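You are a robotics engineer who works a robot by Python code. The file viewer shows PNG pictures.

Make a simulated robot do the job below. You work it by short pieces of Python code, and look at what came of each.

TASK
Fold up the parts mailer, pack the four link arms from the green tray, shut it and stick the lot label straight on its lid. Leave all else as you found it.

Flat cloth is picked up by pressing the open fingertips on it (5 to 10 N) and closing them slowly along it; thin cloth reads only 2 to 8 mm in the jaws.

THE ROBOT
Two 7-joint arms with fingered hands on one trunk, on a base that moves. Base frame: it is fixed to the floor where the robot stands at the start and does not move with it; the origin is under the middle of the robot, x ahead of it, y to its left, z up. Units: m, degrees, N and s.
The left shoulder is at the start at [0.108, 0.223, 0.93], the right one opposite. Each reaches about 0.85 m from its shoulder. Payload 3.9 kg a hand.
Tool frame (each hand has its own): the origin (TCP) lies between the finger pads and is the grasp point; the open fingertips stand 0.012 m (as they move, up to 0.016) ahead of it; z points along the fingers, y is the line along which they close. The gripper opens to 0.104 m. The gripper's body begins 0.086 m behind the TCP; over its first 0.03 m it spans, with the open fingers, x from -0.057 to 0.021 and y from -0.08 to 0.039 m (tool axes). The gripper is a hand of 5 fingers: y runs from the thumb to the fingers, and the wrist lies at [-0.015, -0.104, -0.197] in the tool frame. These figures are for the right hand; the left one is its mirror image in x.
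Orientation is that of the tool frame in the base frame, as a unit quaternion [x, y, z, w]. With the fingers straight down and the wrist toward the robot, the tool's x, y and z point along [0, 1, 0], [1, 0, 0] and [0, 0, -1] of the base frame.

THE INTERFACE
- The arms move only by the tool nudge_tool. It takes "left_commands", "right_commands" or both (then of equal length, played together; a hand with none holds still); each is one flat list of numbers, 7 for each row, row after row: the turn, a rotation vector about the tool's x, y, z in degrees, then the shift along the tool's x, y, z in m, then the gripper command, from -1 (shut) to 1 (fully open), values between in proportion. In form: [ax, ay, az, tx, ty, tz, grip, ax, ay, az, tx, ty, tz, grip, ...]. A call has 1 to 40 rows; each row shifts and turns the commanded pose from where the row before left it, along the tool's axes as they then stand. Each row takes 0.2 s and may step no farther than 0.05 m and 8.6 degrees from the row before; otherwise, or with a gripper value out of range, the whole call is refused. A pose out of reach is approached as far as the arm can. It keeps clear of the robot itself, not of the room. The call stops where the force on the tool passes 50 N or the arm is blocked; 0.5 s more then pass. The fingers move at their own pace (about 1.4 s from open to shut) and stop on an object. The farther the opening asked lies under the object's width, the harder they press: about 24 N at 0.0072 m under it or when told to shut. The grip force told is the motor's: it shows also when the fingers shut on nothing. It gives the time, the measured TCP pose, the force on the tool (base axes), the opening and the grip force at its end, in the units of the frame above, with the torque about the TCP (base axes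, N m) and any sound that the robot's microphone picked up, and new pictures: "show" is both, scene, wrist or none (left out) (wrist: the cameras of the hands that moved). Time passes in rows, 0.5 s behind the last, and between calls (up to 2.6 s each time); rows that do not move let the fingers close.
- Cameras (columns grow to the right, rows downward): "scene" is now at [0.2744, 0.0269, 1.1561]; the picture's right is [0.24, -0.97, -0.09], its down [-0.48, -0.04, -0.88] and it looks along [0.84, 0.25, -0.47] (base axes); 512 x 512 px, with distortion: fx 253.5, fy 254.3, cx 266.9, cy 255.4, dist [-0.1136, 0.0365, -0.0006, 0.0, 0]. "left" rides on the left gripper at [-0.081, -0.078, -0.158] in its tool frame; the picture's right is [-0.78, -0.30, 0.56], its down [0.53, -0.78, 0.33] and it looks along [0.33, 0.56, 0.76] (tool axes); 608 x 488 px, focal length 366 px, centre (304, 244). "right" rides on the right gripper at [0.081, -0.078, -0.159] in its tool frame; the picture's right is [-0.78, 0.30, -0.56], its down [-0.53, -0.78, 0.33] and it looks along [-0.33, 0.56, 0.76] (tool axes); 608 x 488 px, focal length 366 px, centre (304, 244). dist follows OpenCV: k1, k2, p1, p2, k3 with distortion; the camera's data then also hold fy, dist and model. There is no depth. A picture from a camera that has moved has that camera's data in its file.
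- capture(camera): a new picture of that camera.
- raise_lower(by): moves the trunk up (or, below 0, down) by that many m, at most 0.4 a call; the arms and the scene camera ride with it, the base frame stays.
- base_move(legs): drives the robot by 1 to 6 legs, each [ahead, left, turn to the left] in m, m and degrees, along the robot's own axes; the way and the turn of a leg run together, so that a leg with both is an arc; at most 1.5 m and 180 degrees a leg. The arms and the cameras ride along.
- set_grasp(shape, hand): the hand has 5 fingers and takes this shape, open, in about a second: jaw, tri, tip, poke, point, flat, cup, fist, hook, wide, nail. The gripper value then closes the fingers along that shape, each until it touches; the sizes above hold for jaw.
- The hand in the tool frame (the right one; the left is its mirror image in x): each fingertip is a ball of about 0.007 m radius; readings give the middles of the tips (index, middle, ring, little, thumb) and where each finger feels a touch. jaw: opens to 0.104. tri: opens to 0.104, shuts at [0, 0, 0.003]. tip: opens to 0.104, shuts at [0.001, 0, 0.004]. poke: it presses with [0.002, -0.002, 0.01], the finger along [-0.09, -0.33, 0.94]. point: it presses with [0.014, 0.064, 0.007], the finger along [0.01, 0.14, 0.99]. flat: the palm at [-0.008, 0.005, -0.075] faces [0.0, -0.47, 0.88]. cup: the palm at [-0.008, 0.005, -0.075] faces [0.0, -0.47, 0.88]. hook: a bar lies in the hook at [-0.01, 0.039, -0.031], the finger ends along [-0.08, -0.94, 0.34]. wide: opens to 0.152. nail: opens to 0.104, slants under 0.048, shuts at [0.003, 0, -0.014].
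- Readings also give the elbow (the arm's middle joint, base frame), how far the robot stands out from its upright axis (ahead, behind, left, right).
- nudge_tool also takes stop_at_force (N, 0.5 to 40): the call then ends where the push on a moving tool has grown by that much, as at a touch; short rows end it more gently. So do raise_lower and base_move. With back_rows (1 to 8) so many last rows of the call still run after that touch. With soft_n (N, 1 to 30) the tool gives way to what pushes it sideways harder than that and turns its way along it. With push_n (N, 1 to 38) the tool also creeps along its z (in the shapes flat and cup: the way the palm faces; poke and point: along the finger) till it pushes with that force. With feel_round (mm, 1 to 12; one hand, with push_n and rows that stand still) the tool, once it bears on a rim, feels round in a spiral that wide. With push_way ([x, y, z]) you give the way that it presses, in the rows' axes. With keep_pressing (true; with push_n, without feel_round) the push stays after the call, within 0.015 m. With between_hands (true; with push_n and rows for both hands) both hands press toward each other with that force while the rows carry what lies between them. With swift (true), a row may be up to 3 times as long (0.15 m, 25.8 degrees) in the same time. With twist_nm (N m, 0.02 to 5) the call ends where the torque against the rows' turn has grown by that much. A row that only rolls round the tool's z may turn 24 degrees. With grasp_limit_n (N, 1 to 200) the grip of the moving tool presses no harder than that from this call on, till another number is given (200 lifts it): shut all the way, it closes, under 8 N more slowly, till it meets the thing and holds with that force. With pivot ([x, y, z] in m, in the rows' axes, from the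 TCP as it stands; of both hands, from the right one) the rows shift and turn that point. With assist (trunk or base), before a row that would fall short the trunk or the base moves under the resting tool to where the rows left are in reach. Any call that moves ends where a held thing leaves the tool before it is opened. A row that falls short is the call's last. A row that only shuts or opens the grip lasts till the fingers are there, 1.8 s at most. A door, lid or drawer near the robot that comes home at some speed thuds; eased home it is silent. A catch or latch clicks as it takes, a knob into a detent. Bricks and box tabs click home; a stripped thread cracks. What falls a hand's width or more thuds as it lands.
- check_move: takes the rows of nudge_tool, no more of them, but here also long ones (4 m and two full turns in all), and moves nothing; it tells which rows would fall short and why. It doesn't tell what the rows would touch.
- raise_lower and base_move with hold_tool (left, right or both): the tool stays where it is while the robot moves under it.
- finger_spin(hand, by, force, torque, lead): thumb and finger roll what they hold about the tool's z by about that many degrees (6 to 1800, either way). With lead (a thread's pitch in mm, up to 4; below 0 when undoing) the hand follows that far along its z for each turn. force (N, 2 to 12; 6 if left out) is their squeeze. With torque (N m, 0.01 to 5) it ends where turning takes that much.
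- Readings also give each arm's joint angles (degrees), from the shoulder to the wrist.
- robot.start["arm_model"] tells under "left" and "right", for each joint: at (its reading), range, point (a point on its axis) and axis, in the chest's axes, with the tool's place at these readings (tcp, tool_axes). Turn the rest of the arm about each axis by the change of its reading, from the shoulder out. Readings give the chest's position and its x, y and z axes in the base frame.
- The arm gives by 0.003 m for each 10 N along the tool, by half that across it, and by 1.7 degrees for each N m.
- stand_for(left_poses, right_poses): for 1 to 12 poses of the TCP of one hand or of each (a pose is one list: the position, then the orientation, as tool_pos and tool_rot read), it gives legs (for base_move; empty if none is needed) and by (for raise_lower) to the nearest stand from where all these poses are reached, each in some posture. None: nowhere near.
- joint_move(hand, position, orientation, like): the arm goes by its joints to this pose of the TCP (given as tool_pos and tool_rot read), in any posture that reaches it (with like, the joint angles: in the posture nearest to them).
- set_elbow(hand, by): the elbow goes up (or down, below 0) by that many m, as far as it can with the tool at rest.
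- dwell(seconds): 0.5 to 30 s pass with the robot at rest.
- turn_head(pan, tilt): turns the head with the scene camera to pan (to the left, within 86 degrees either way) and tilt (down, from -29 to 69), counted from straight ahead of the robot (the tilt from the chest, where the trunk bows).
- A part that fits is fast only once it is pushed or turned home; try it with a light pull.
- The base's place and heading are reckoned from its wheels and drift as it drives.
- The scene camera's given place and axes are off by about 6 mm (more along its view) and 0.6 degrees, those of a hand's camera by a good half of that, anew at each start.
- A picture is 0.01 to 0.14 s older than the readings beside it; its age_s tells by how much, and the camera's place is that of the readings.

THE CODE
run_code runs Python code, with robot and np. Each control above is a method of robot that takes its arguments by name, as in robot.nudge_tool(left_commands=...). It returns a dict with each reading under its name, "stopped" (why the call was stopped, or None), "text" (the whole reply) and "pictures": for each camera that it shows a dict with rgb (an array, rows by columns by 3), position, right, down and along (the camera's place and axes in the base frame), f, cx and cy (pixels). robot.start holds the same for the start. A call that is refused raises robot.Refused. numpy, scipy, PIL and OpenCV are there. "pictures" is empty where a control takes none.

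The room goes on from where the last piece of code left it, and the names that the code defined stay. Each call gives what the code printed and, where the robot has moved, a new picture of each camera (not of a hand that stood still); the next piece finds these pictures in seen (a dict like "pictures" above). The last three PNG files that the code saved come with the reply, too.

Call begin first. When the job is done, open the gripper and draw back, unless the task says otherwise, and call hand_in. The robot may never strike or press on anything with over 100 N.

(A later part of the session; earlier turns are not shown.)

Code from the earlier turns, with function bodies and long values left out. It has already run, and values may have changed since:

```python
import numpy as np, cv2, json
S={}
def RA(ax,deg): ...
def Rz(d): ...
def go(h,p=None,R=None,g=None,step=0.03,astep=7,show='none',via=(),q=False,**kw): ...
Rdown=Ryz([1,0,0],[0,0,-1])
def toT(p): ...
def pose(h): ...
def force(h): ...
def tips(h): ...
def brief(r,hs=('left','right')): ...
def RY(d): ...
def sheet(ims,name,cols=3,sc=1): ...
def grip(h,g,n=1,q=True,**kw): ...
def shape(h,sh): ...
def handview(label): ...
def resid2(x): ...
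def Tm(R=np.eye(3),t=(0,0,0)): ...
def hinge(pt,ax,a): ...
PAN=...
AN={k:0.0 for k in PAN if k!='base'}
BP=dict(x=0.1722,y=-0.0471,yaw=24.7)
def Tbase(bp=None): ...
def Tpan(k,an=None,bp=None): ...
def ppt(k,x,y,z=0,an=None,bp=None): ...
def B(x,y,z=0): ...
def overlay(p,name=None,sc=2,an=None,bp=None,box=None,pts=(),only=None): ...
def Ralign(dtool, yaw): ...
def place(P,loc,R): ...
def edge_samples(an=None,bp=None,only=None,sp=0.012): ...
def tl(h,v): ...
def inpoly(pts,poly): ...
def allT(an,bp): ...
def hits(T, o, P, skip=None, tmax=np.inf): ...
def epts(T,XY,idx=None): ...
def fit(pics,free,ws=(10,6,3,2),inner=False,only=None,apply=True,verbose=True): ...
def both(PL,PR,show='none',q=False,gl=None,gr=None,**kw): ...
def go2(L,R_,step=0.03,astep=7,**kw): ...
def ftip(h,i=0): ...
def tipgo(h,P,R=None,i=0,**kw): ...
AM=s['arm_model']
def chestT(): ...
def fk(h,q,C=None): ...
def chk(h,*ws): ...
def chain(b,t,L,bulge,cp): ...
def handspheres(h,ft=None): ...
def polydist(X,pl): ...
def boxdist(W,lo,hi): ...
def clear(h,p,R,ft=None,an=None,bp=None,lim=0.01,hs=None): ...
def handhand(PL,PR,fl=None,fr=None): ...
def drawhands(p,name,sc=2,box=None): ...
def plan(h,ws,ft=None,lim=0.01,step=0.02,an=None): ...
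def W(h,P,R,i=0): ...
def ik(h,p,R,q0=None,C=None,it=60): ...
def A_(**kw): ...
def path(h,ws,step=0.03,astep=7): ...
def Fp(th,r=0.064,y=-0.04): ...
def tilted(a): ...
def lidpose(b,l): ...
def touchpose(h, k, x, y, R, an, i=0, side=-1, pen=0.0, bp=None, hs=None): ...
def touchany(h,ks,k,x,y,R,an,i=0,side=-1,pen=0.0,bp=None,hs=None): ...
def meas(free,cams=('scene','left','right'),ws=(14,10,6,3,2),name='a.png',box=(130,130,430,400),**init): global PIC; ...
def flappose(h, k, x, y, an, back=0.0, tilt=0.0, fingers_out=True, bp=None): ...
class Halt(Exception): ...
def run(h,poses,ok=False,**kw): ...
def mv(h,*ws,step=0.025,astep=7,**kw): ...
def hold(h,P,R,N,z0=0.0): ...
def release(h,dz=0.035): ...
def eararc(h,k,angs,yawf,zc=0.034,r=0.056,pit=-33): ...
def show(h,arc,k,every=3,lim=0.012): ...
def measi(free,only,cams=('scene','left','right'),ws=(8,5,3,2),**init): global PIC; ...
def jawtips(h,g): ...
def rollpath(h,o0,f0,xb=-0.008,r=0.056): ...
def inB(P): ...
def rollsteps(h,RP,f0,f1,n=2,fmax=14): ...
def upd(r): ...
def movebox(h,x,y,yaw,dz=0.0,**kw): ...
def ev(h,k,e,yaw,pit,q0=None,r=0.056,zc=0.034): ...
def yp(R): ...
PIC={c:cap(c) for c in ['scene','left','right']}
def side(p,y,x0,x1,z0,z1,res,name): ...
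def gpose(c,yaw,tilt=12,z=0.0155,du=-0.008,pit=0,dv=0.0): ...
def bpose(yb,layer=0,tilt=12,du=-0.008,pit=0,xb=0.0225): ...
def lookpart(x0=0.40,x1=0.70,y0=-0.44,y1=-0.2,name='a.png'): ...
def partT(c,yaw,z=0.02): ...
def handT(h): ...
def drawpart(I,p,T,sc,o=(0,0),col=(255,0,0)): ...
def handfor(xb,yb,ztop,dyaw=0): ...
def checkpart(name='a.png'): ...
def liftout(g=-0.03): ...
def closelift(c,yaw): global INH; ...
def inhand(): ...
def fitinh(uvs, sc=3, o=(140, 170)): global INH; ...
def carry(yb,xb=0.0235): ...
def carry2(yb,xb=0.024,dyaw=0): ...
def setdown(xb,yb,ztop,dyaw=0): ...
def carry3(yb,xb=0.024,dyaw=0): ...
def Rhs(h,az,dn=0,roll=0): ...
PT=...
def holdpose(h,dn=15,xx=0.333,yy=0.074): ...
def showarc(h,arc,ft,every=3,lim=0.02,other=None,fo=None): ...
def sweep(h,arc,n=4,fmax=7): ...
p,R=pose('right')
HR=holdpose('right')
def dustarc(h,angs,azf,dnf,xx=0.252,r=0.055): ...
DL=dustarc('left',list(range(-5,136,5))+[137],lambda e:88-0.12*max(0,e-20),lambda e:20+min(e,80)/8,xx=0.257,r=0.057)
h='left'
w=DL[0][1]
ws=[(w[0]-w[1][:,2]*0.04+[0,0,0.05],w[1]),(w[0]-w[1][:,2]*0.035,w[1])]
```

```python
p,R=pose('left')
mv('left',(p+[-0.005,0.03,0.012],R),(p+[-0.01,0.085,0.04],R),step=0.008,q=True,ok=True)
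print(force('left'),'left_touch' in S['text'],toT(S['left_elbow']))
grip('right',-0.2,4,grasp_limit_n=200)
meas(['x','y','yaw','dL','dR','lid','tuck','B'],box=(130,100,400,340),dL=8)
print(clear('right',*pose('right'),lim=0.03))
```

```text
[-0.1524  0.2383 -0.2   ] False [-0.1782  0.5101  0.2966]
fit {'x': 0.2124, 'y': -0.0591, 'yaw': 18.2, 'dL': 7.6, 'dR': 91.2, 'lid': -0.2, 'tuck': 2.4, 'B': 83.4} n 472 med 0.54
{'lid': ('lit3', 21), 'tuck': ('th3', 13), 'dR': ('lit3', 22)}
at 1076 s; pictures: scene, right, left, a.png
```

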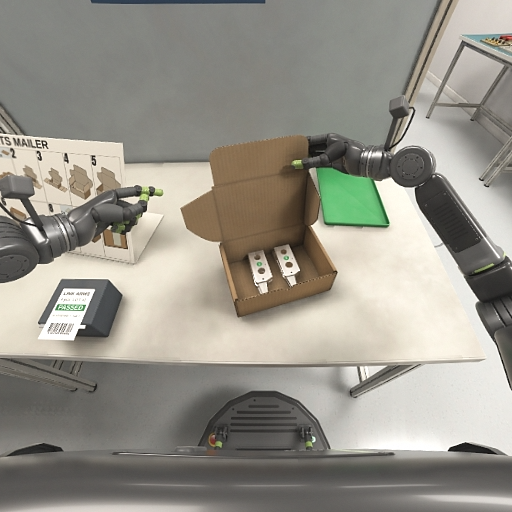

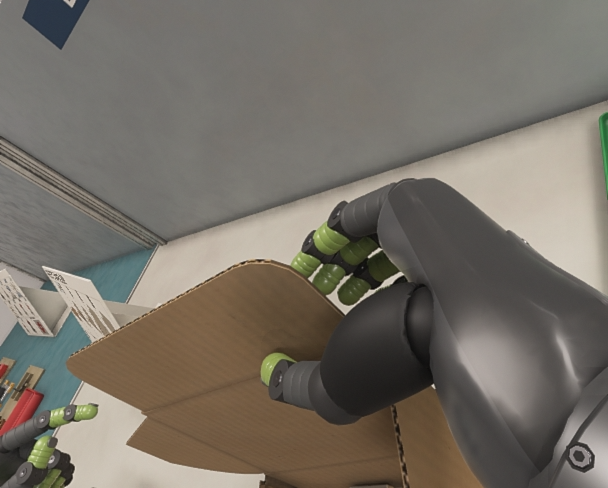

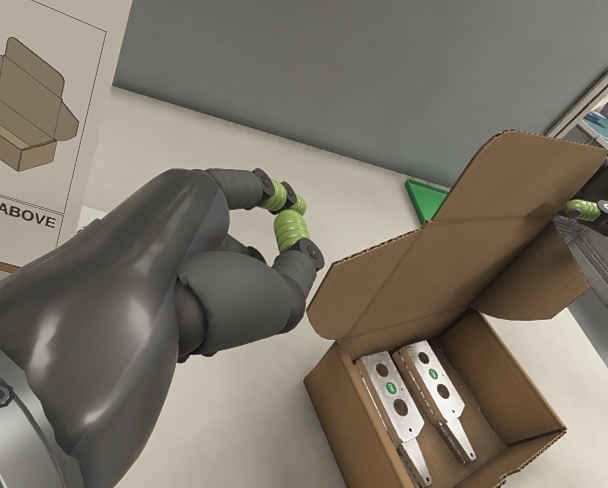

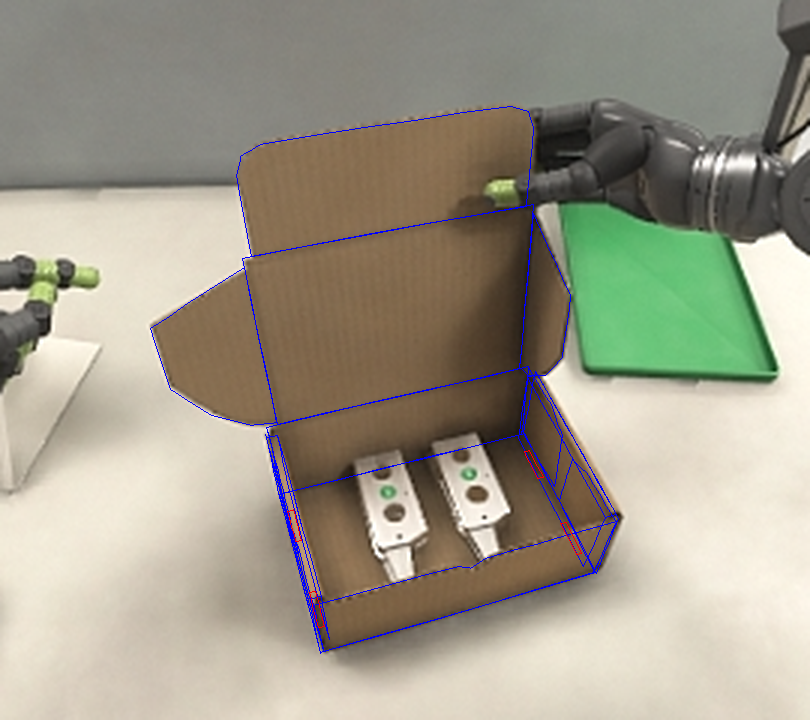

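```python
h='right'
ft=jawtips(h,-0.3)
def toppinch(h,yy,xx=0.338,dn=88,roll=0):
    R=Rhs(h,90,dn,roll); R=RA(Tbase()[:3,1],90-AN['B']-AN['lid']-AN['tuck'])@R
    return (ppt('tuck',xx,yy,-0.0015),R)
for dn,pit in [(90,0),(80,0),(85,-12),(85,-20)]:
    w=toppinch(h,0.055,dn=dn); w=(w[0],RA(Tbase()[:3,1],pit)@w[1])
    q,er,a,pts=ik(h,*w)
    print(dn,pit,w[0].round(3),q.round(),round(er,3),clear(h,*w,jawtips(h,-0.5),lim=0.03))
print(np.array(AM['right']['range']))
```

```text
90 0 [0.298 0.027 0.262] [ 93.   9. -71.  83.  62. -90.  53.] 0.0 {'lid': ('ind3', 25), 'tuck': ('mid3', 13)}
80 0 [0.298 0.027 0.262] [ 89.  12. -67.  85.  65. -85.  55.] 0.0 {'lid': ('mid3', 24), 'tuck': ('mid3', 13)}
85 -12 [0.298 0.027 0.262] [ 87.  15. -69.  96.  52. -84.  60.] 0.0 {'lid': ('th3', 22), 'tuck': ('th3', 12)}
85 -20 [0.298 0.027 0.262] [ 84.  17. -69. 103.  42. -82.  63.] 0.0 {'lid': ('th3', 19), 'tuck': ('lit1', 9)}
[[ -66.  170.]
 [ -23.  147.]
 [-147.  147.]
 [   2.  144.]
 [-164.  164.]
 [-115.  115.]
 [-172.  172.]]
at 1076 s; pictures: none, as the robot has not moved
```

```python
w=toppinch(h,0.055,dn=80); HT=(w[0],RA(Tbase()[:3,1],-8)@w[1])
p,R=pose(h)
ws=[(p-R[:,2]*0.06,R),(p-R[:,2]*0.06+[-0.01,0,0.07],Rhs(h,80,40)),(HT[0]+[0.005,-0.08,0.10],Rhs(h,88,65)),(HT[0]+[0.003,0,0.075],HT[1]),(HT[0]+[0.003,0,0.06],HT[1])]
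plan(h,ws+[HT],lim=0.02); chk(h,*ws,HT)
mv(h,*ws,q=True); go(h,*ws[-1],q=True)
meas(['x','y','yaw','dL','dR','lid','tuck'],box=(130,60,400,340))
overlay(PIC['right'],'b.png',1.5,pts=list(tips('right'))+[HT[0]])
```

```text
[ 0.348 -0.154  0.273] [ 50  43 -33  92  96 -48  51] e0.000 {'tuck': ('th3', 19)} ('ind3', 'th3', 322)
[ 0.338 -0.154  0.343] [ 73  42 -41  90  88 -68  49] e0.000 {} ('ind3', 'th3', 340)
[ 0.303 -0.053  0.362] [ 90  26 -54  90  77 -84  53] e0.000 {} ('ind3', 'ind3', 246)
[0.301 0.027 0.337] [ 96  13 -65  87  65 -86  55] e0.000 {} ('ind3', 'ind3', 169)
[0.301 0.027 0.322] [ 94  14 -65  88  64 -85  56] e0.000 {} ('ind3', 'ind3', 161)
[0.298 0.027 0.262] [ 88  16 -69  93  59 -81  59] e0.000 {'tuck': ('lit1', 13)} ('ind3', 'ind3', 136)
every row is in reach
fit {'x': 0.2126, 'y': -0.0612, 'yaw': 18.4, 'dL': 2.4, 'dR': 91.5, 'lid': 0.3, 'tuck': -3.1} n 495 med 0.49
at 1080 s; pictures: scene, right, a.png, b.png
```

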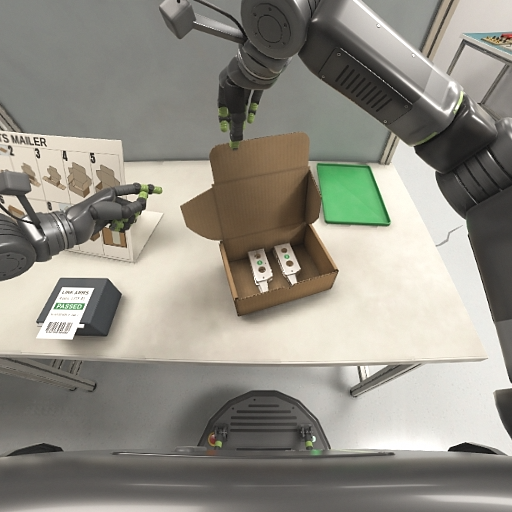

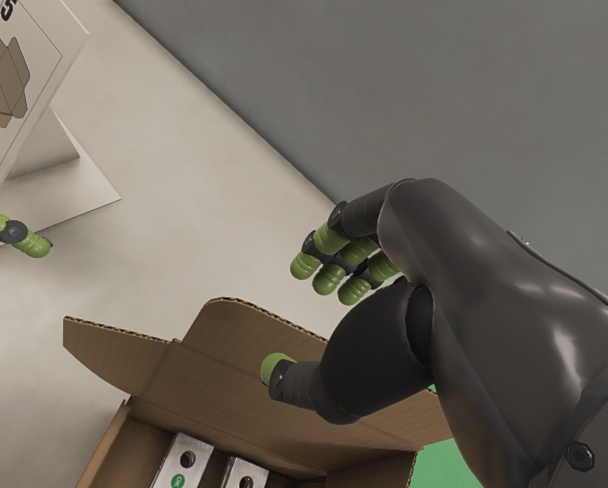

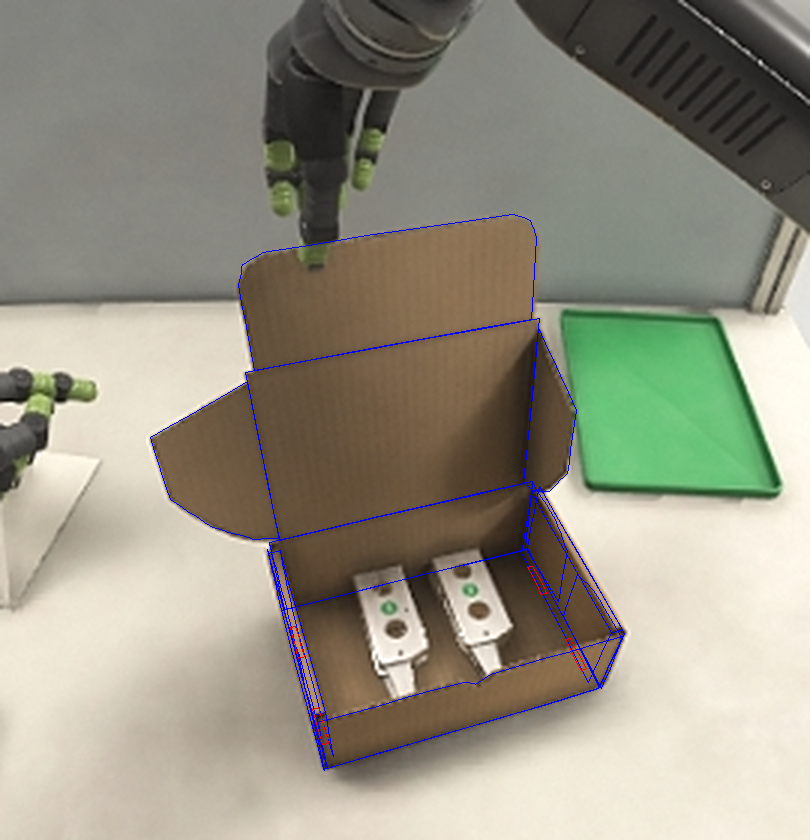

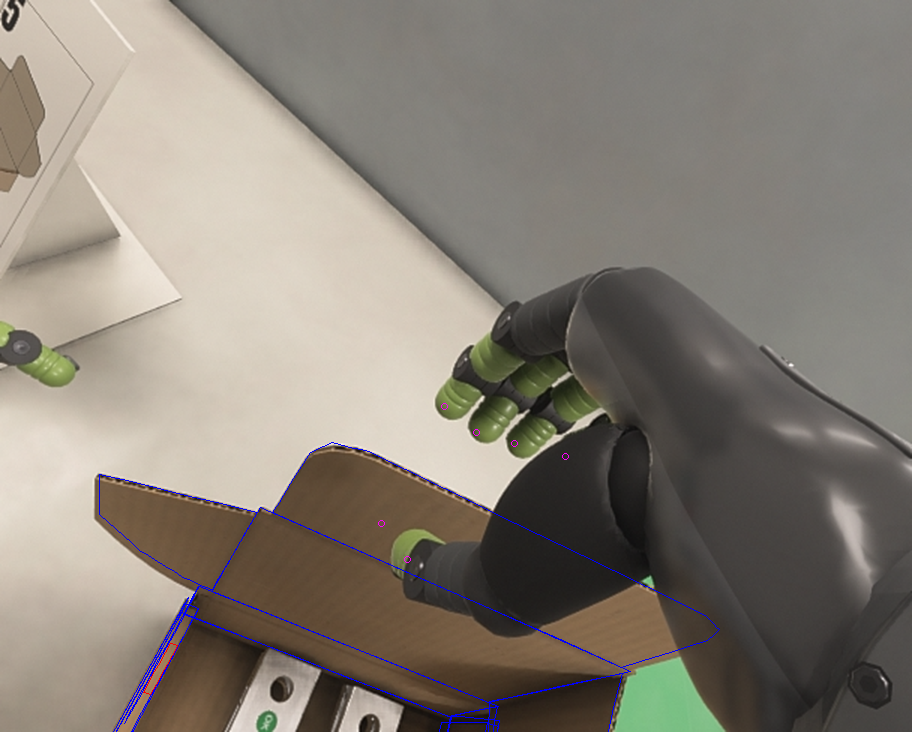

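```python
w=toppinch(h,0.055,dn=80); HT=(w[0],RA(Tbase()[:3,1],-8)@w[1])
go(h,*HT,step=0.006,stop_at_force=3,q=True)
grip(h,-0.7,3); grip(h,-0.88,3); r=grip(h,-1,5,q=False,grasp_limit_n=10)
meas(['x','y','yaw','dL','lid','tuck'],name=None)
DL=dustarc('left',list(range(-5,136,5))+[138],lambda e:104-0.22*max(0,e-20),lambda e:20+min(e,80)/10,xx=0.255,r=0.057)
print([(x[0],x[3]) for x in DL][::3])
showarc('left',[x[:3] for x in DL],PT['left'],lim=0.03)
h='left'; w=DL[0][1]
ws=[(w[0]-w[1][:,2]*0.04,w[1]),w]
plan(h,ws,lim=0.03); chk(h,*ws)
```

```text
t=1088 stop=None
  r p=[0.298 0.024 0.263] F=[ 0.6 -1.6  0.8] w=0.0055 ff=10.1 q=[89, 15, -67, 90, 63, -84, 56]
  | left_mean force: [-0.26, 0.23, 0.12]
  | right_mean force: [0.1, -0.55, 1.32]
  | right_touch: [[0.0068, 0.0023, 0.0033], [-0.0103, 0.0028, 0.0022], [-0.0276, 0.0025, 0.0002], -, [0.0005, -0.0012, 0.0019]]
fit {'x': 0.2127, 'y': -0.0607, 'yaw': 18.2, 'dL': 6.9, 'lid': -0.8, 'tuck': -0.7} n 469 med 0.52
[(-5, ('th3', 17)), (10, ('th3', 16)), (25, ('th3', 16)), (40, ('th3', 18)), (55, ('th3', 20)), (70, ('th3', 22)), (85, ('th3', 25)), (100, ('th3', 29)), (115, ('th3', 32)), (130, ('th3', 35))]
-5 [0.207 0.128 0.164] [ 18  69 -32 121  93 -17  50] 0.0 elb [-0.16  0.49  0.23] {'dL': ('ind3', 0)} ('ind3', 'ind3', 117)
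10 [0.192 0.125 0.166] [ 17  72 -32 125  86 -16  58] 0.0 elb [-0.16  0.49  0.24] {'dL': ('ind3', 0)} ('ind3', 'ind3', 118)
25 [0.179 0.117 0.168] [ 14  72 -29 129  69 -17  74] 0.0 elb [-0.17  0.49  0.24] {'dL': ('ind3', 0)} ('ind3', 'ind3', 118)
40 [0.168 0.104 0.17 ] [  7  67 -21 135  51 -26  89] 0.0 elb [-0.18  0.48  0.21] {'dL': ('ind3', 0)} ('ind3', 'ind3', 116)
55 [0.16  0.088 0.172] [  5  60 -18 140  40 -37  95] 0.0 elb [-0.18  0.47  0.18] {'dL': ('ind3', 0)} ('ind3', 'th3', 112)
70 [0.155 0.071 0.173] [  7  53 -20 144  32 -48  99] 0.0 elb [-0.17  0.44  0.14] {'dL': ('ind3', 0)} ('ind3', 'th3', 107)
85 [0.155 0.052 0.174] [ 10  44 -23 144  26 -57  98] 0.009 elb [-0.15  0.41  0.11] {'dL': ('ind3', 0)} ('ind3', 'th3', 100)
100 [0.159 0.034 0.174] [ 12  37 -28 144  17 -64 100] 0.012 elb [-0.14  0.37  0.09] {'dL': ('ind3', 0)} ('ind3', 'th3', 93)
115 [0.167 0.017 0.174] [ 16  32 -35 144   8 -70 105] 0.009 elb [-0.12  0.35  0.08] {'dL': ('ind3', 0)} ('ind3', 'th3', 86)
130 [0.178 0.002 0.173] [ 19  28 -39 143   1 -76 107] 0.0 elb [-0.1   0.33  0.07] {'dL': ('ind3', 0)} ('ind2', 'th3', 78)
138 [ 0.185 -0.004  0.173] [ 20  25 -41 142  -2 -78 107] 0.0 elb [-0.1   0.31  0.06] {'dL': ('ind3', 0)} ('ind2', 'th3', 74)
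[0.204 0.165 0.178] [  9  73 -21 119 114 -19  31] e0.000 {'dL': ('ind3', 28)} ('ind3', 'ind3', 141)
[0.207 0.128 0.164] [ 22  71 -36 121  95 -15  49] e0.000 {'dL': ('th3', 9)} ('ind3', 'ind3', 117)
every row is in reach
at 1088 s; pictures: scene, right
```

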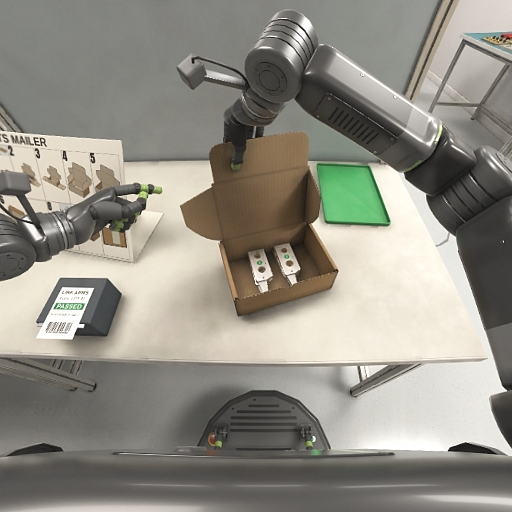

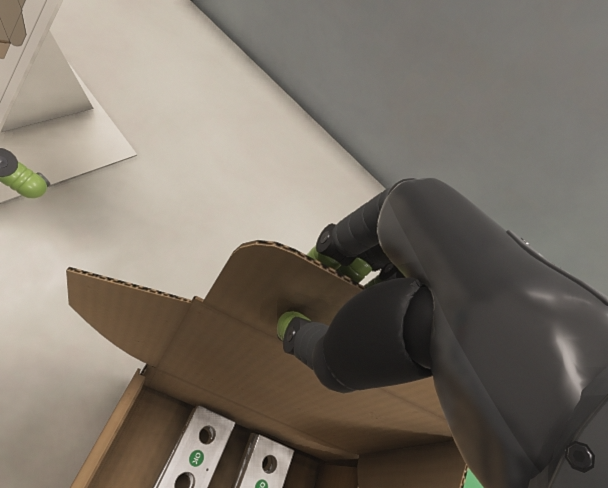

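```python
r=upd(robot.base_move(legs=[[-0.07,0,0]],hold_tool='both')); brief(r)
meas(['x','y','yaw','dL','lid','tuck'],name=None)
DL=dustarc('left',list(range(-5,136,5))+[138],lambda e:104-0.2*max(0,e-20),lambda e:20+min(e,80)/10,xx=0.255,r=0.057)
showarc('left',[x[:3] for x in DL],PT['left'],lim=0.03,every=5)
w=DL[0][1]
mv(h,(w[0]-w[1][:,2]*0.04,w[1]),step=0.015,q=True); print(toT(S['left_elbow']).round(3))
go(h,*w,step=0.005,stop_at_force=3)
sweep(h,[x[:3] for x in DL if x[0]<=40][1:],n=3)
meas(['x','y','yaw','dL','lid','tuck'],box=(130,100,400,340),dL=35)
```

```text
t=1090 stop=None
  l p=[0.1993 0.1687 0.2161] F=[0.2 0.2 0.5] w=0.0959 ff=0.1 q=[31, 64, -25, 118, 72, -39, 72]
  r p=[0.2986 0.025  0.263 ] F=[-0.2 -1.4 -0.4] w=0.0054 ff=10.0 q=[90, 9, -66, 70, 64, -79, 43]
  | right_touch: [[0.0073, 0.0019, 0.002], [-0.0112, 0.0013, 0.0017], [-0.0265, 0.0017, -0.0001], -, [-0.0002, -0.0011, 0.0018]]
fit {'x': 0.2133, 'y': -0.0609, 'yaw': 18.3, 'dL': 5.9, 'lid': -0.8, 'tuck': -1.4} n 480 med 0.49
-5 [0.206 0.127 0.164] [ 27  55 -31 108  94 -29  44] 0.0 elb [-0.18  0.45  0.18] {'dL': ('ind3', -1)} ('ind3', 'ind3', 116)
20 [0.183 0.121 0.168] [ 26  59 -32 114  86 -28  53] 0.0 elb [-0.19  0.46  0.19] {'dL': ('ind3', 0)} ('ind3', 'ind3', 117)
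45 [0.165 0.099 0.171] [ 23  58 -29 123  58 -32  79] 0.0 elb [-0.2   0.46  0.18] {'dL': ('ind3', 0)} ('ind3', 'th3', 115)
70 [0.156 0.071 0.173] [ 21  49 -27 130  40 -46  92] 0.0 elb [-0.19  0.43  0.14] {'dL': ('ind3', 0)} ('ind3', 'th3', 106)
95 [0.158 0.041 0.174] [ 23  40 -30 133  26 -57  98] 0.0 elb [-0.17  0.39  0.11] {'dL': ('ind3', 0)} ('ind3', 'th3', 95)
120 [0.17  0.014 0.174] [ 25  31 -34 132  15 -65 101] 0.0 elb [-0.15  0.34  0.09] {'dL': ('ind3', 0)} ('ind2', 'th3', 83)
138 [ 0.186 -0.002  0.172] [ 27  25 -37 129   8 -69 103] 0.0 elb [-0.13  0.31  0.08] {'dL': ('ind3', -1)} ('ind2', 'th3', 73)
[-0.195  0.458  0.186]
t=1094 stop=None
  l p=[0.2047 0.1271 0.1644] F=[-0.3  0.7 -0.7] w=0.0959 ff=0.1 q=[26, 55, -28, 109, 92, -30, 45]
  | right_touch: [[0.0061, 0.0021, 0.0028], [-0.0108, 0.0011, 0.0022], [-0.0271, 0.0007, -0.0004], -, [0.0, -0.0005, 0.0012]]
   err mm [-1.3796 -0.0169  0.1236] deg 0.2
10 [2.2 0.5 0.2] [[-0.0166, 0.0566, 0.0011], None, None, None, None] [-1.1 -0.9  1.6] elb [-0.19  0.45  0.18]
25 [2.2 1.8 0.2] [[-0.0151, 0.0599, 0.0019], None, None, None, None] [-1.3 -0.5  2.7] elb [-0.2   0.46  0.19]
40 [ 1.7  1.3 -0.6] [[-0.015, 0.0577, 0.0027], None, None, None, None] [-0.9  0.1  0. ] elb [-0.2   0.46  0.18]
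fit {'x': 0.2104, 'y': -0.0689, 'yaw': 21.8, 'dL': 28.4, 'lid': -2.8, 'tuck': -2.7} n 416 med 0.33
at 1097 s; pictures: scene, left, a.png
```

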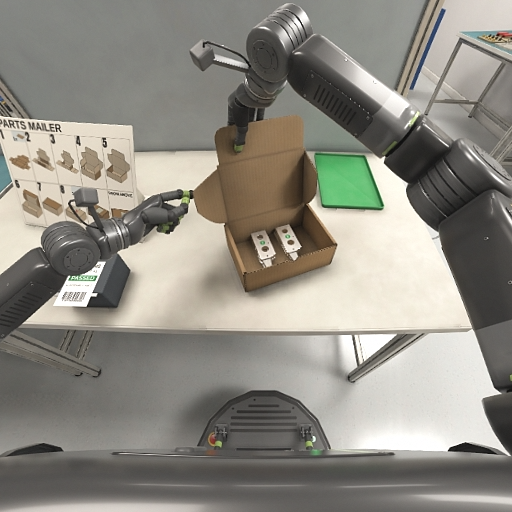

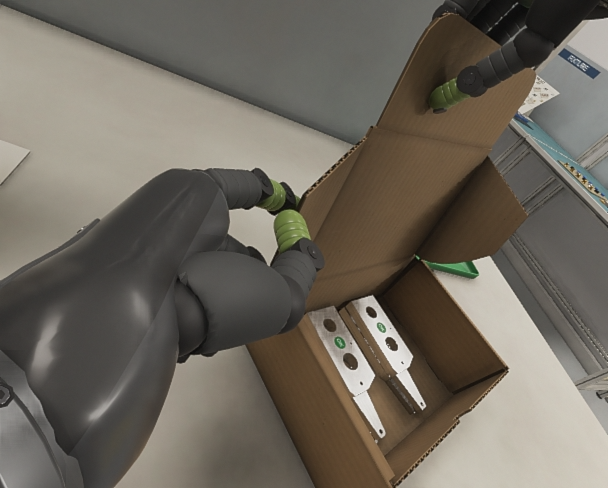

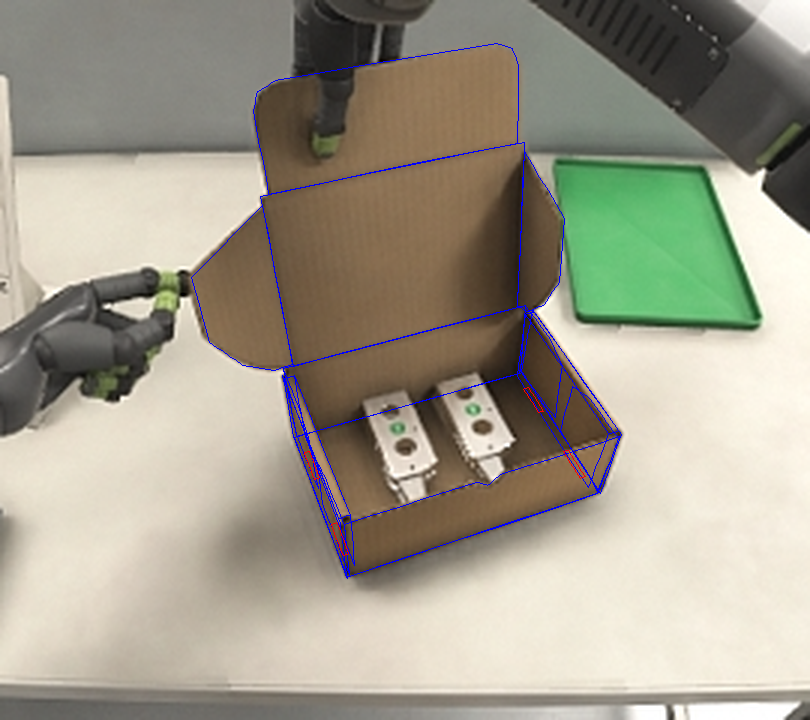

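```python
p,R=pose('right')
r=go('right',p+[0,0,-0.005],R,step=0.001,stop_at_force=4)
def dstep(h,e0,e1,azf,dnf):
    arc=dustarc(h,list(np.arange(e0,e1+0.1,5)),azf,dnf,xx=0.255,r=0.057)
    run(h,[x[1] for x in arc],q=True); o='left' if h=='right' else 'right'
    print(e1,force(h).round(1),S.get(h+'_touch') if h+'_touch' in S['text'] else None,force(o).round(1),'elb',toT(S[h+'_elbow']).round(2))
    k='dL' if h=='left' else 'dR'
    meas(['x','y','yaw',k,'lid','tuck'],box=(130,100,400,340),**{k:e1-3})
azf=lambda e:106-0.2*max(0,e-20); dnf=lambda e:20+min(e,80)/10
dstep(h,35,55,azf,dnf)
dstep(h,55,75,azf,dnf)
```

```text
>> stopped in row 5 (right hand) the force on the tool changed by as much as was asked; the commanded pose now lies on the row's line, as far along as the tool got
t=1098 stop=stopped in row 5 (right hand): the force on the tool changed by as much as was asked; the commanded pose now lies on the row's line, as far along as the tool got
  r p=[0.3003 0.0251 0.2621] F=[-0.8 -1.5  1. ] w=0.0037 ff=9.7 q=[90, 9, -66, 70, 64, -79, 43]
  | left_touch: [[-0.0171, 0.0577, 0.0028], -, -, -, -]
  | right_touch: [[0.0064, 0.0012, 0.0022], [-0.0104, 0.0017, 0.0015], [-0.0282, 0.0019, -0.0003], [-0.0431, 0.0044, -0.0122], [-0.0005, -0.002, 0.0031]]
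  | stopped in row 5 (right hand): the force on the tool changed by as much as was asked; the commanded pose now lies on the row's line, as far along as the tool got
   err mm [0.2168 0.0547 4.8   ] deg 0.0
55 [2.  0.5 0.2] [[-0.0152, 0.0606, 0.0026], None, None, None, None] [-1.3 -2.6  0.6] elb [-0.2   0.43  0.15]
fit {'x': 0.2109, 'y': -0.0688, 'yaw': 21.7, 'dL': 50.3, 'lid': -3.2, 'tuck': -1.1} n 436 med 0.49
75 [ 0.7  1.6 -0.1] [[-0.0164, 0.0616, 0.0052], None, None, None, None] [ 0.1 -1.9  0.9] elb [-0.19  0.41  0.12]
fit {'x': 0.2102, 'y': -0.0695, 'yaw': 21.8, 'dL': 71.1, 'lid': -3.0, 'tuck': -2.4} n 472 med 0.34
at 1101 s; pictures: scene, left, a.png
```

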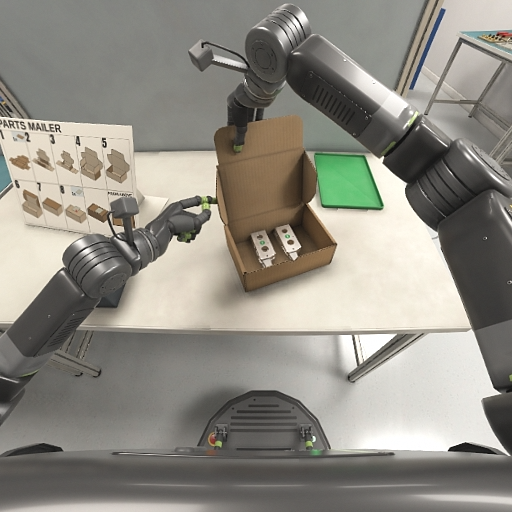

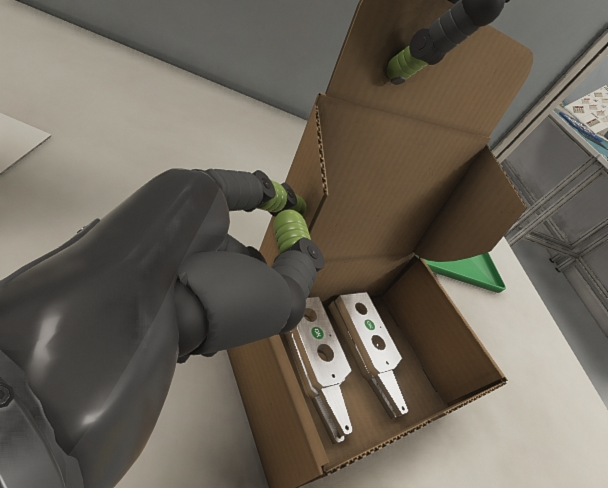

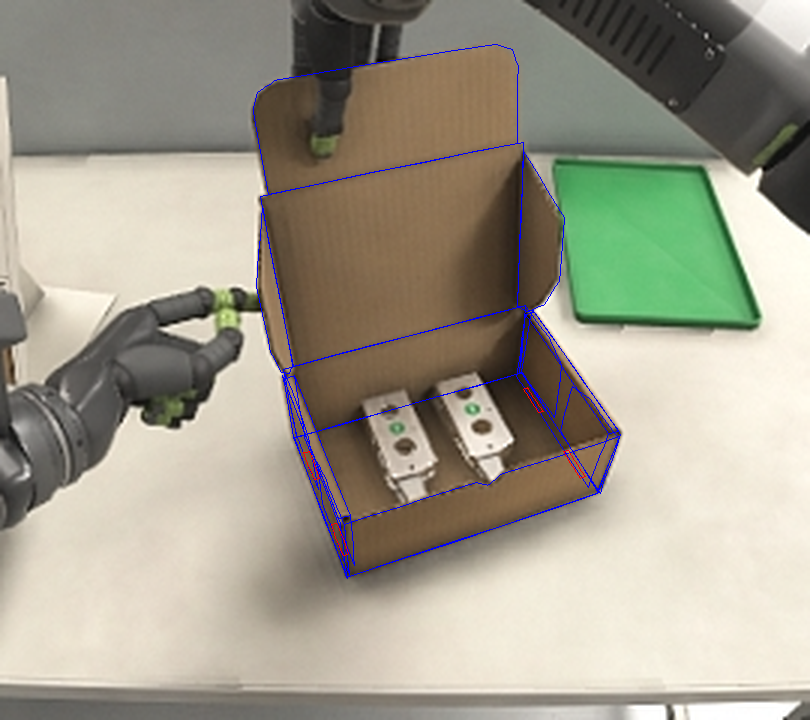

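```python
dstep(h,75,110,azf,dnf)
dstep(h,112,142,azf,dnf)
arc=dustarc(h,list(np.arange(135,69,-5)),azf,dnf,xx=0.255,r=0.057)
run(h,[x[1] for x in arc],q=True)
meas(['x','y','yaw','dL','dR','lid','tuck'],box=(130,100,400,340),dL=95)
sheet([overlay(PIC['left'],None,1.4),overlay(PIC['right'],None,1.4)],'b.png',2)
```

```text
110 [-1.5  1.8  0. ] [[-0.0202, 0.0671, 0.0058], None, None, None, None] [ 0.3 -0.8  1.1] elb [-0.15  0.34  0.08]
fit {'x': 0.2116, 'y': -0.0689, 'yaw': 21.7, 'dL': 107.0, 'lid': -3.6, 'tuck': 1.6} n 461 med 0.5
142 [-6.3  4.1  0.6] [[-0.0182, 0.066, 0.006], None, None, None, None] [ 4.  -3.   1.1] elb [-0.13  0.29  0.07]
fit {'x': 0.2138, 'y': -0.0701, 'yaw': 21.3, 'dL': 139.0, 'lid': -6.4, 'tuck': 10.2} n 381 med 0.28
fit {'x': 0.2164, 'y': -0.069, 'yaw': 22.0, 'dL': 95.0, 'dR': 94.0, 'lid': -1.9, 'tuck': 0.1} n 461 med 0.5
at 1110 s; pictures: scene, left, a.png, b.png
```

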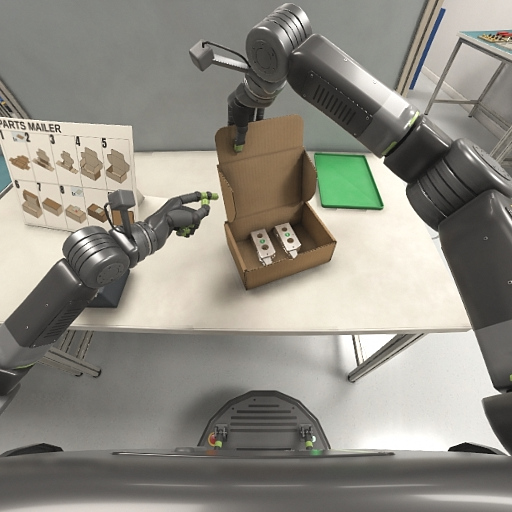

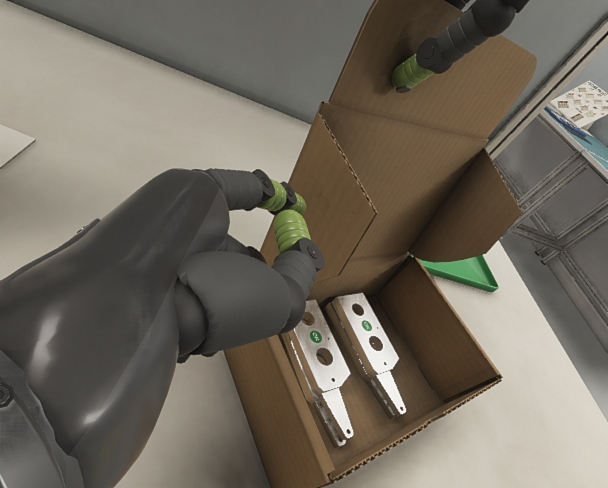

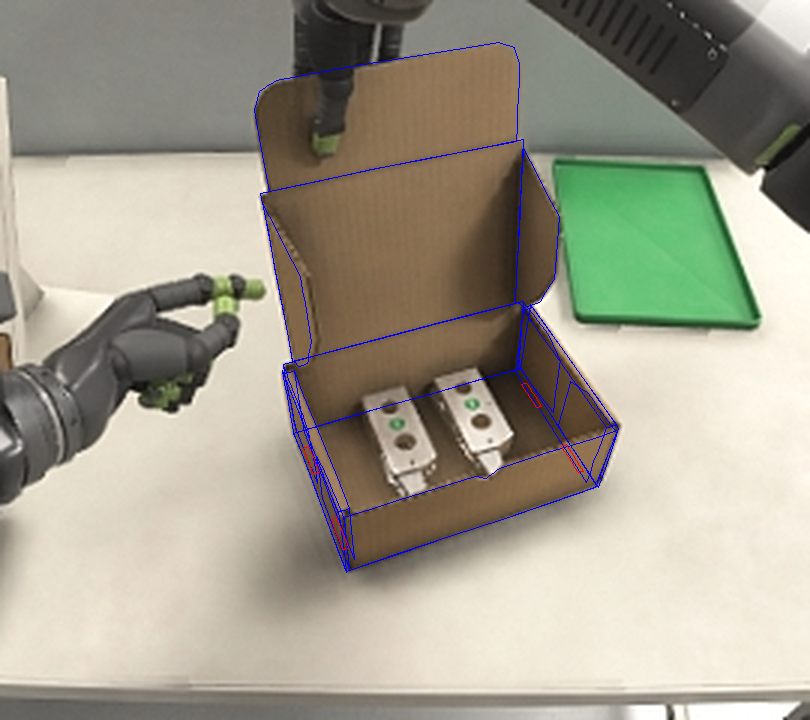

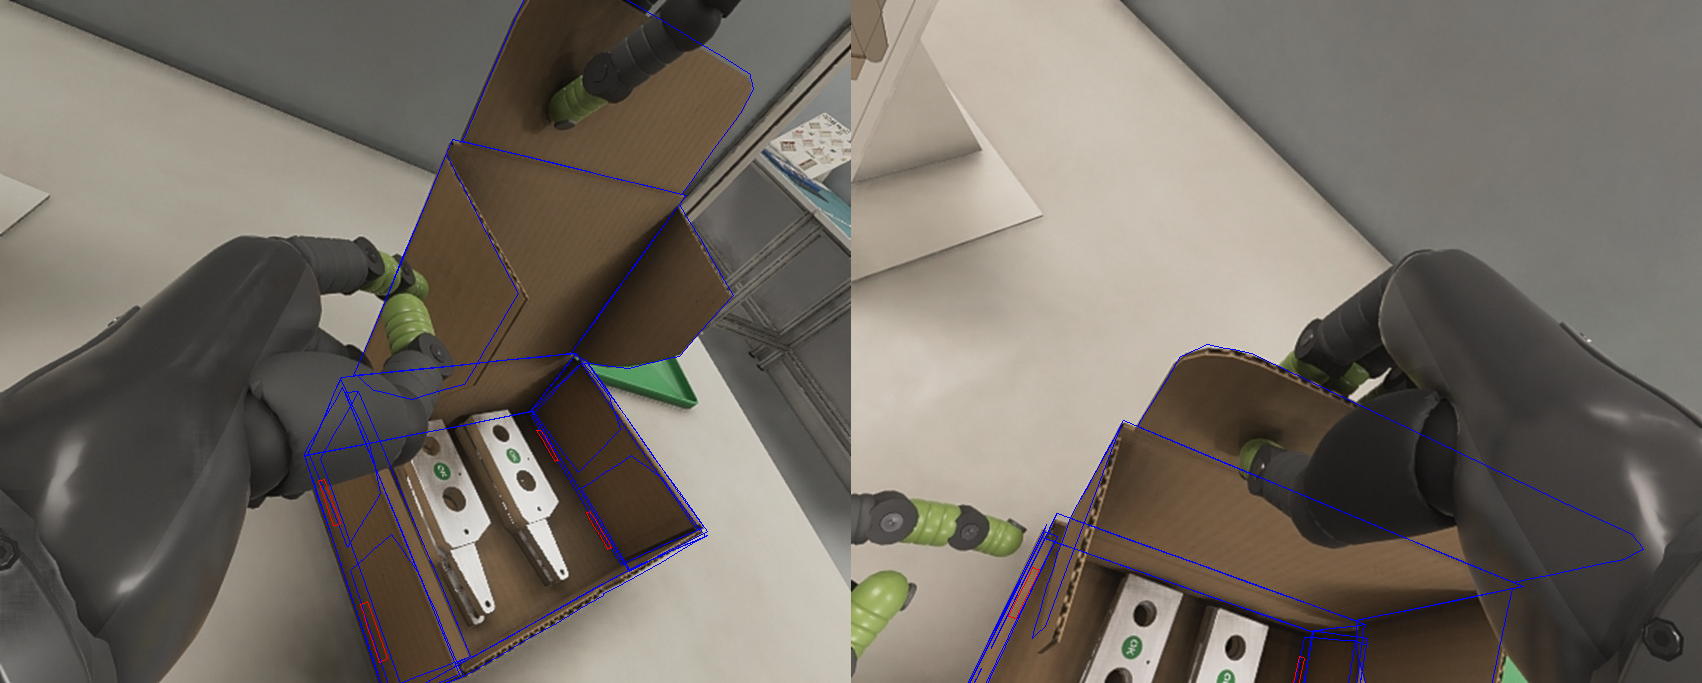

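```python
p,R=pose('left')
mv('left',(p+[-0.02,0.05,0.03],R),q=True)
h='right'
grip(h,-0.4,4,grasp_limit_n=200)
meas(['x','y','yaw','dL','dR','lid','tuck'],name=None)
def tuckpose(a,lid=None,u=0.058,yb=0.0,pit=None):
    an=A_(tuck=a,lid=AN['lid'] if lid is None else lid)
    pit=-8-0.6*a if pit is None else pit
    R=Rz(BP['yaw'])@RY(pit)@Rdown
    return (ppt('tuck',0.308+u,yb,-0.0015,an)-R[:,2]*0.003,R),an
TA=[(a,)+tuckpose(a,yb=0.008) for a in range(0,111,5)]
showarc(h,TA,jawtips(h,-0.92),lim=0.02)
p,R=pose(h); w=tuckpose(AN['tuck'],yb=0.008)[0]
ws=[(p+[0.002,0,0.025],R),w]
plan(h,ws,lim=0.015); chk(h,*ws,*[x[1] for x in TA])
```

```text
fit {'x': 0.2162, 'y': -0.0698, 'yaw': 22.2, 'dL': 95.0, 'dR': 95.6, 'lid': -0.6, 'tuck': 0.6} n 516 med 0.51
0 [ 0.318 -0.02   0.293] [ 92  15 -68  76  58 -76  38] 0.0 elb [ 0.05 -0.32  0.36] {'tuck': ('lit3', 0)} ('ind3', 'th2', 174)
15 [ 0.304 -0.025  0.293] [ 89  21 -68  90  50 -72  46] 0.0 elb [ 0.05 -0.36  0.34] {'tuck': ('th3', 1)} ('ind3', 'th2', 170)
30 [ 0.29  -0.031  0.289] [ 85  26 -69 101  39 -69  54] 0.0 elb [ 0.03 -0.38  0.32] {'tuck': ('th3', 2)} ('ind3', 'th2', 167)
45 [ 0.277 -0.036  0.281] [ 80  30 -69 110  25 -66  61] 0.0 elb [ 0.02 -0.4   0.29] {'tuck': ('mid3', 2)} ('th1', 'cam', 163)
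60 [ 0.267 -0.041  0.271] [ 73  33 -70 116   9 -62  67] 0.0 elb [ 0.01 -0.42  0.26] {'tuck': ('mid3', 1)} ('th1', 'cam', 154)
75 [ 0.259 -0.044  0.257] [ 64  34 -70 119  -9 -58  74] 0.0 elb [-0.01 -0.43  0.23] {'tuck': ('mid3', 1)} ('th1', 'cam', 149)
90 [ 0.255 -0.045  0.242] [ 56  35 -69 118 -28 -53  82] 0.0 elb [-0.03 -0.43  0.19] {'tuck': ('mid3', 1)} ('th1', 'cam', 149)
105 [ 0.254 -0.046  0.227] [ 47  33 -68 114 -50 -48  93] 0.0 elb [-0.06 -0.42  0.15] {'tuck': ('ind3', 0)} ('th1', 'cam', 153)
110 [ 0.255 -0.045  0.222] [ 45  32 -67 111 -58 -47  98] 0.0 elb [-0.06 -0.42  0.14] {'tuck': ('ind3', 0)} ('ind3', 'ind3', 154)
[0.3   0.026 0.287] [ 93   7 -65  66  65 -80  41] e0.000 {'tuck': ('th3', 13)} ('ind3', 'th3', 129)
[ 0.317 -0.02   0.293] [ 92  15 -68  77  58 -76  38] e0.000 {'tuck': ('lit3', 13)} ('ind3', 'th2', 172)
every row is in reach
at 1113 s; pictures: scene, right, left
```

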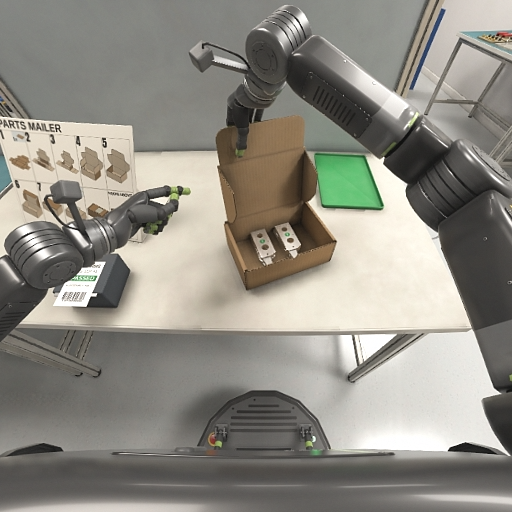

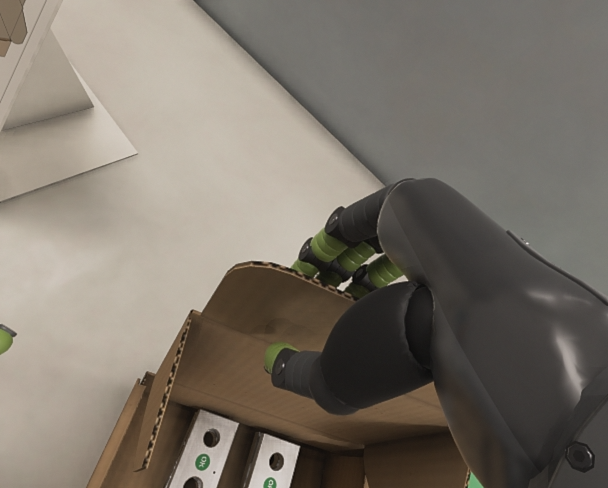

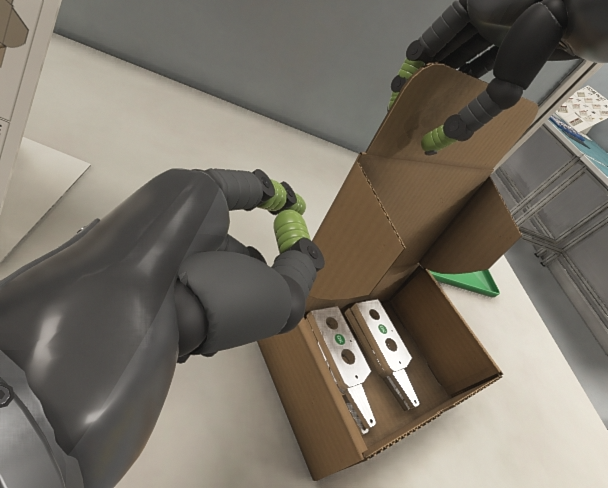

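```python
mv(h,*ws,step=0.01,q=True); go(h,*ws[-1],q=True)
grip(h,-0.7,3); grip(h,-0.88,3); r=grip(h,-1,4,q=False)
def tstep(a0,a1):
    seg=[x for x in TA if a0<x[0]<=a1]
    for i in range(0,len(seg),3):
        run(h,[x[1] for x in seg[i:i+3]],q=True)
        print(seg[i:i+3][-1][0],force(h).round(1),'w %.4f'%S[h+'_gripper_width'],toT(S[h+'_elbow']).round(2))
        if np.linalg.norm(force(h))>16: break
    meas(['x','y','yaw','lid','tuck'],box=(130,80,400,320),tuck=a1-5)
    sheet([overlay(PIC['left'],None,1.4),overlay(PIC['right'],None,1.4)],'b.png',2)
tstep(0,45)
```

```text
t=1120 stop=None
  r p=[ 0.3178 -0.0205  0.2934] F=[0.1 0.4 0.2] w=0.0061 ff=23.8 q=[92, 16, -67, 78, 57, -77, 38]
  | left_mean force: [-0.04, 0.0, 0.03]
  | right_mean force: [-0.34, -0.11, 0.23]
  | right_touch: [[0.0048, 0.0024, 0.0016], [-0.0104, 0.0039, 0.0019], [-0.0278, 0.004, -0.0018], [-0.044, 0.0064, -0.0097], [0.0004, 0.0, 0.0027]]
15 [ 1.2 -2.2  5. ] w 0.0061 [ 0.05 -0.36  0.34]
30 [ 0.8 -4.7 10. ] w 0.0059 [ 0.04 -0.38  0.32]
45 [ 1.  -5.7 10.7] w 0.0052 [ 0.02 -0.41  0.29]
fit {'x': 0.2174, 'y': -0.0674, 'yaw': 22.7, 'lid': -0.0, 'tuck': 40.7} n 459 med 0.5
at 1123 s; pictures: scene, right, a.png, b.png
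```

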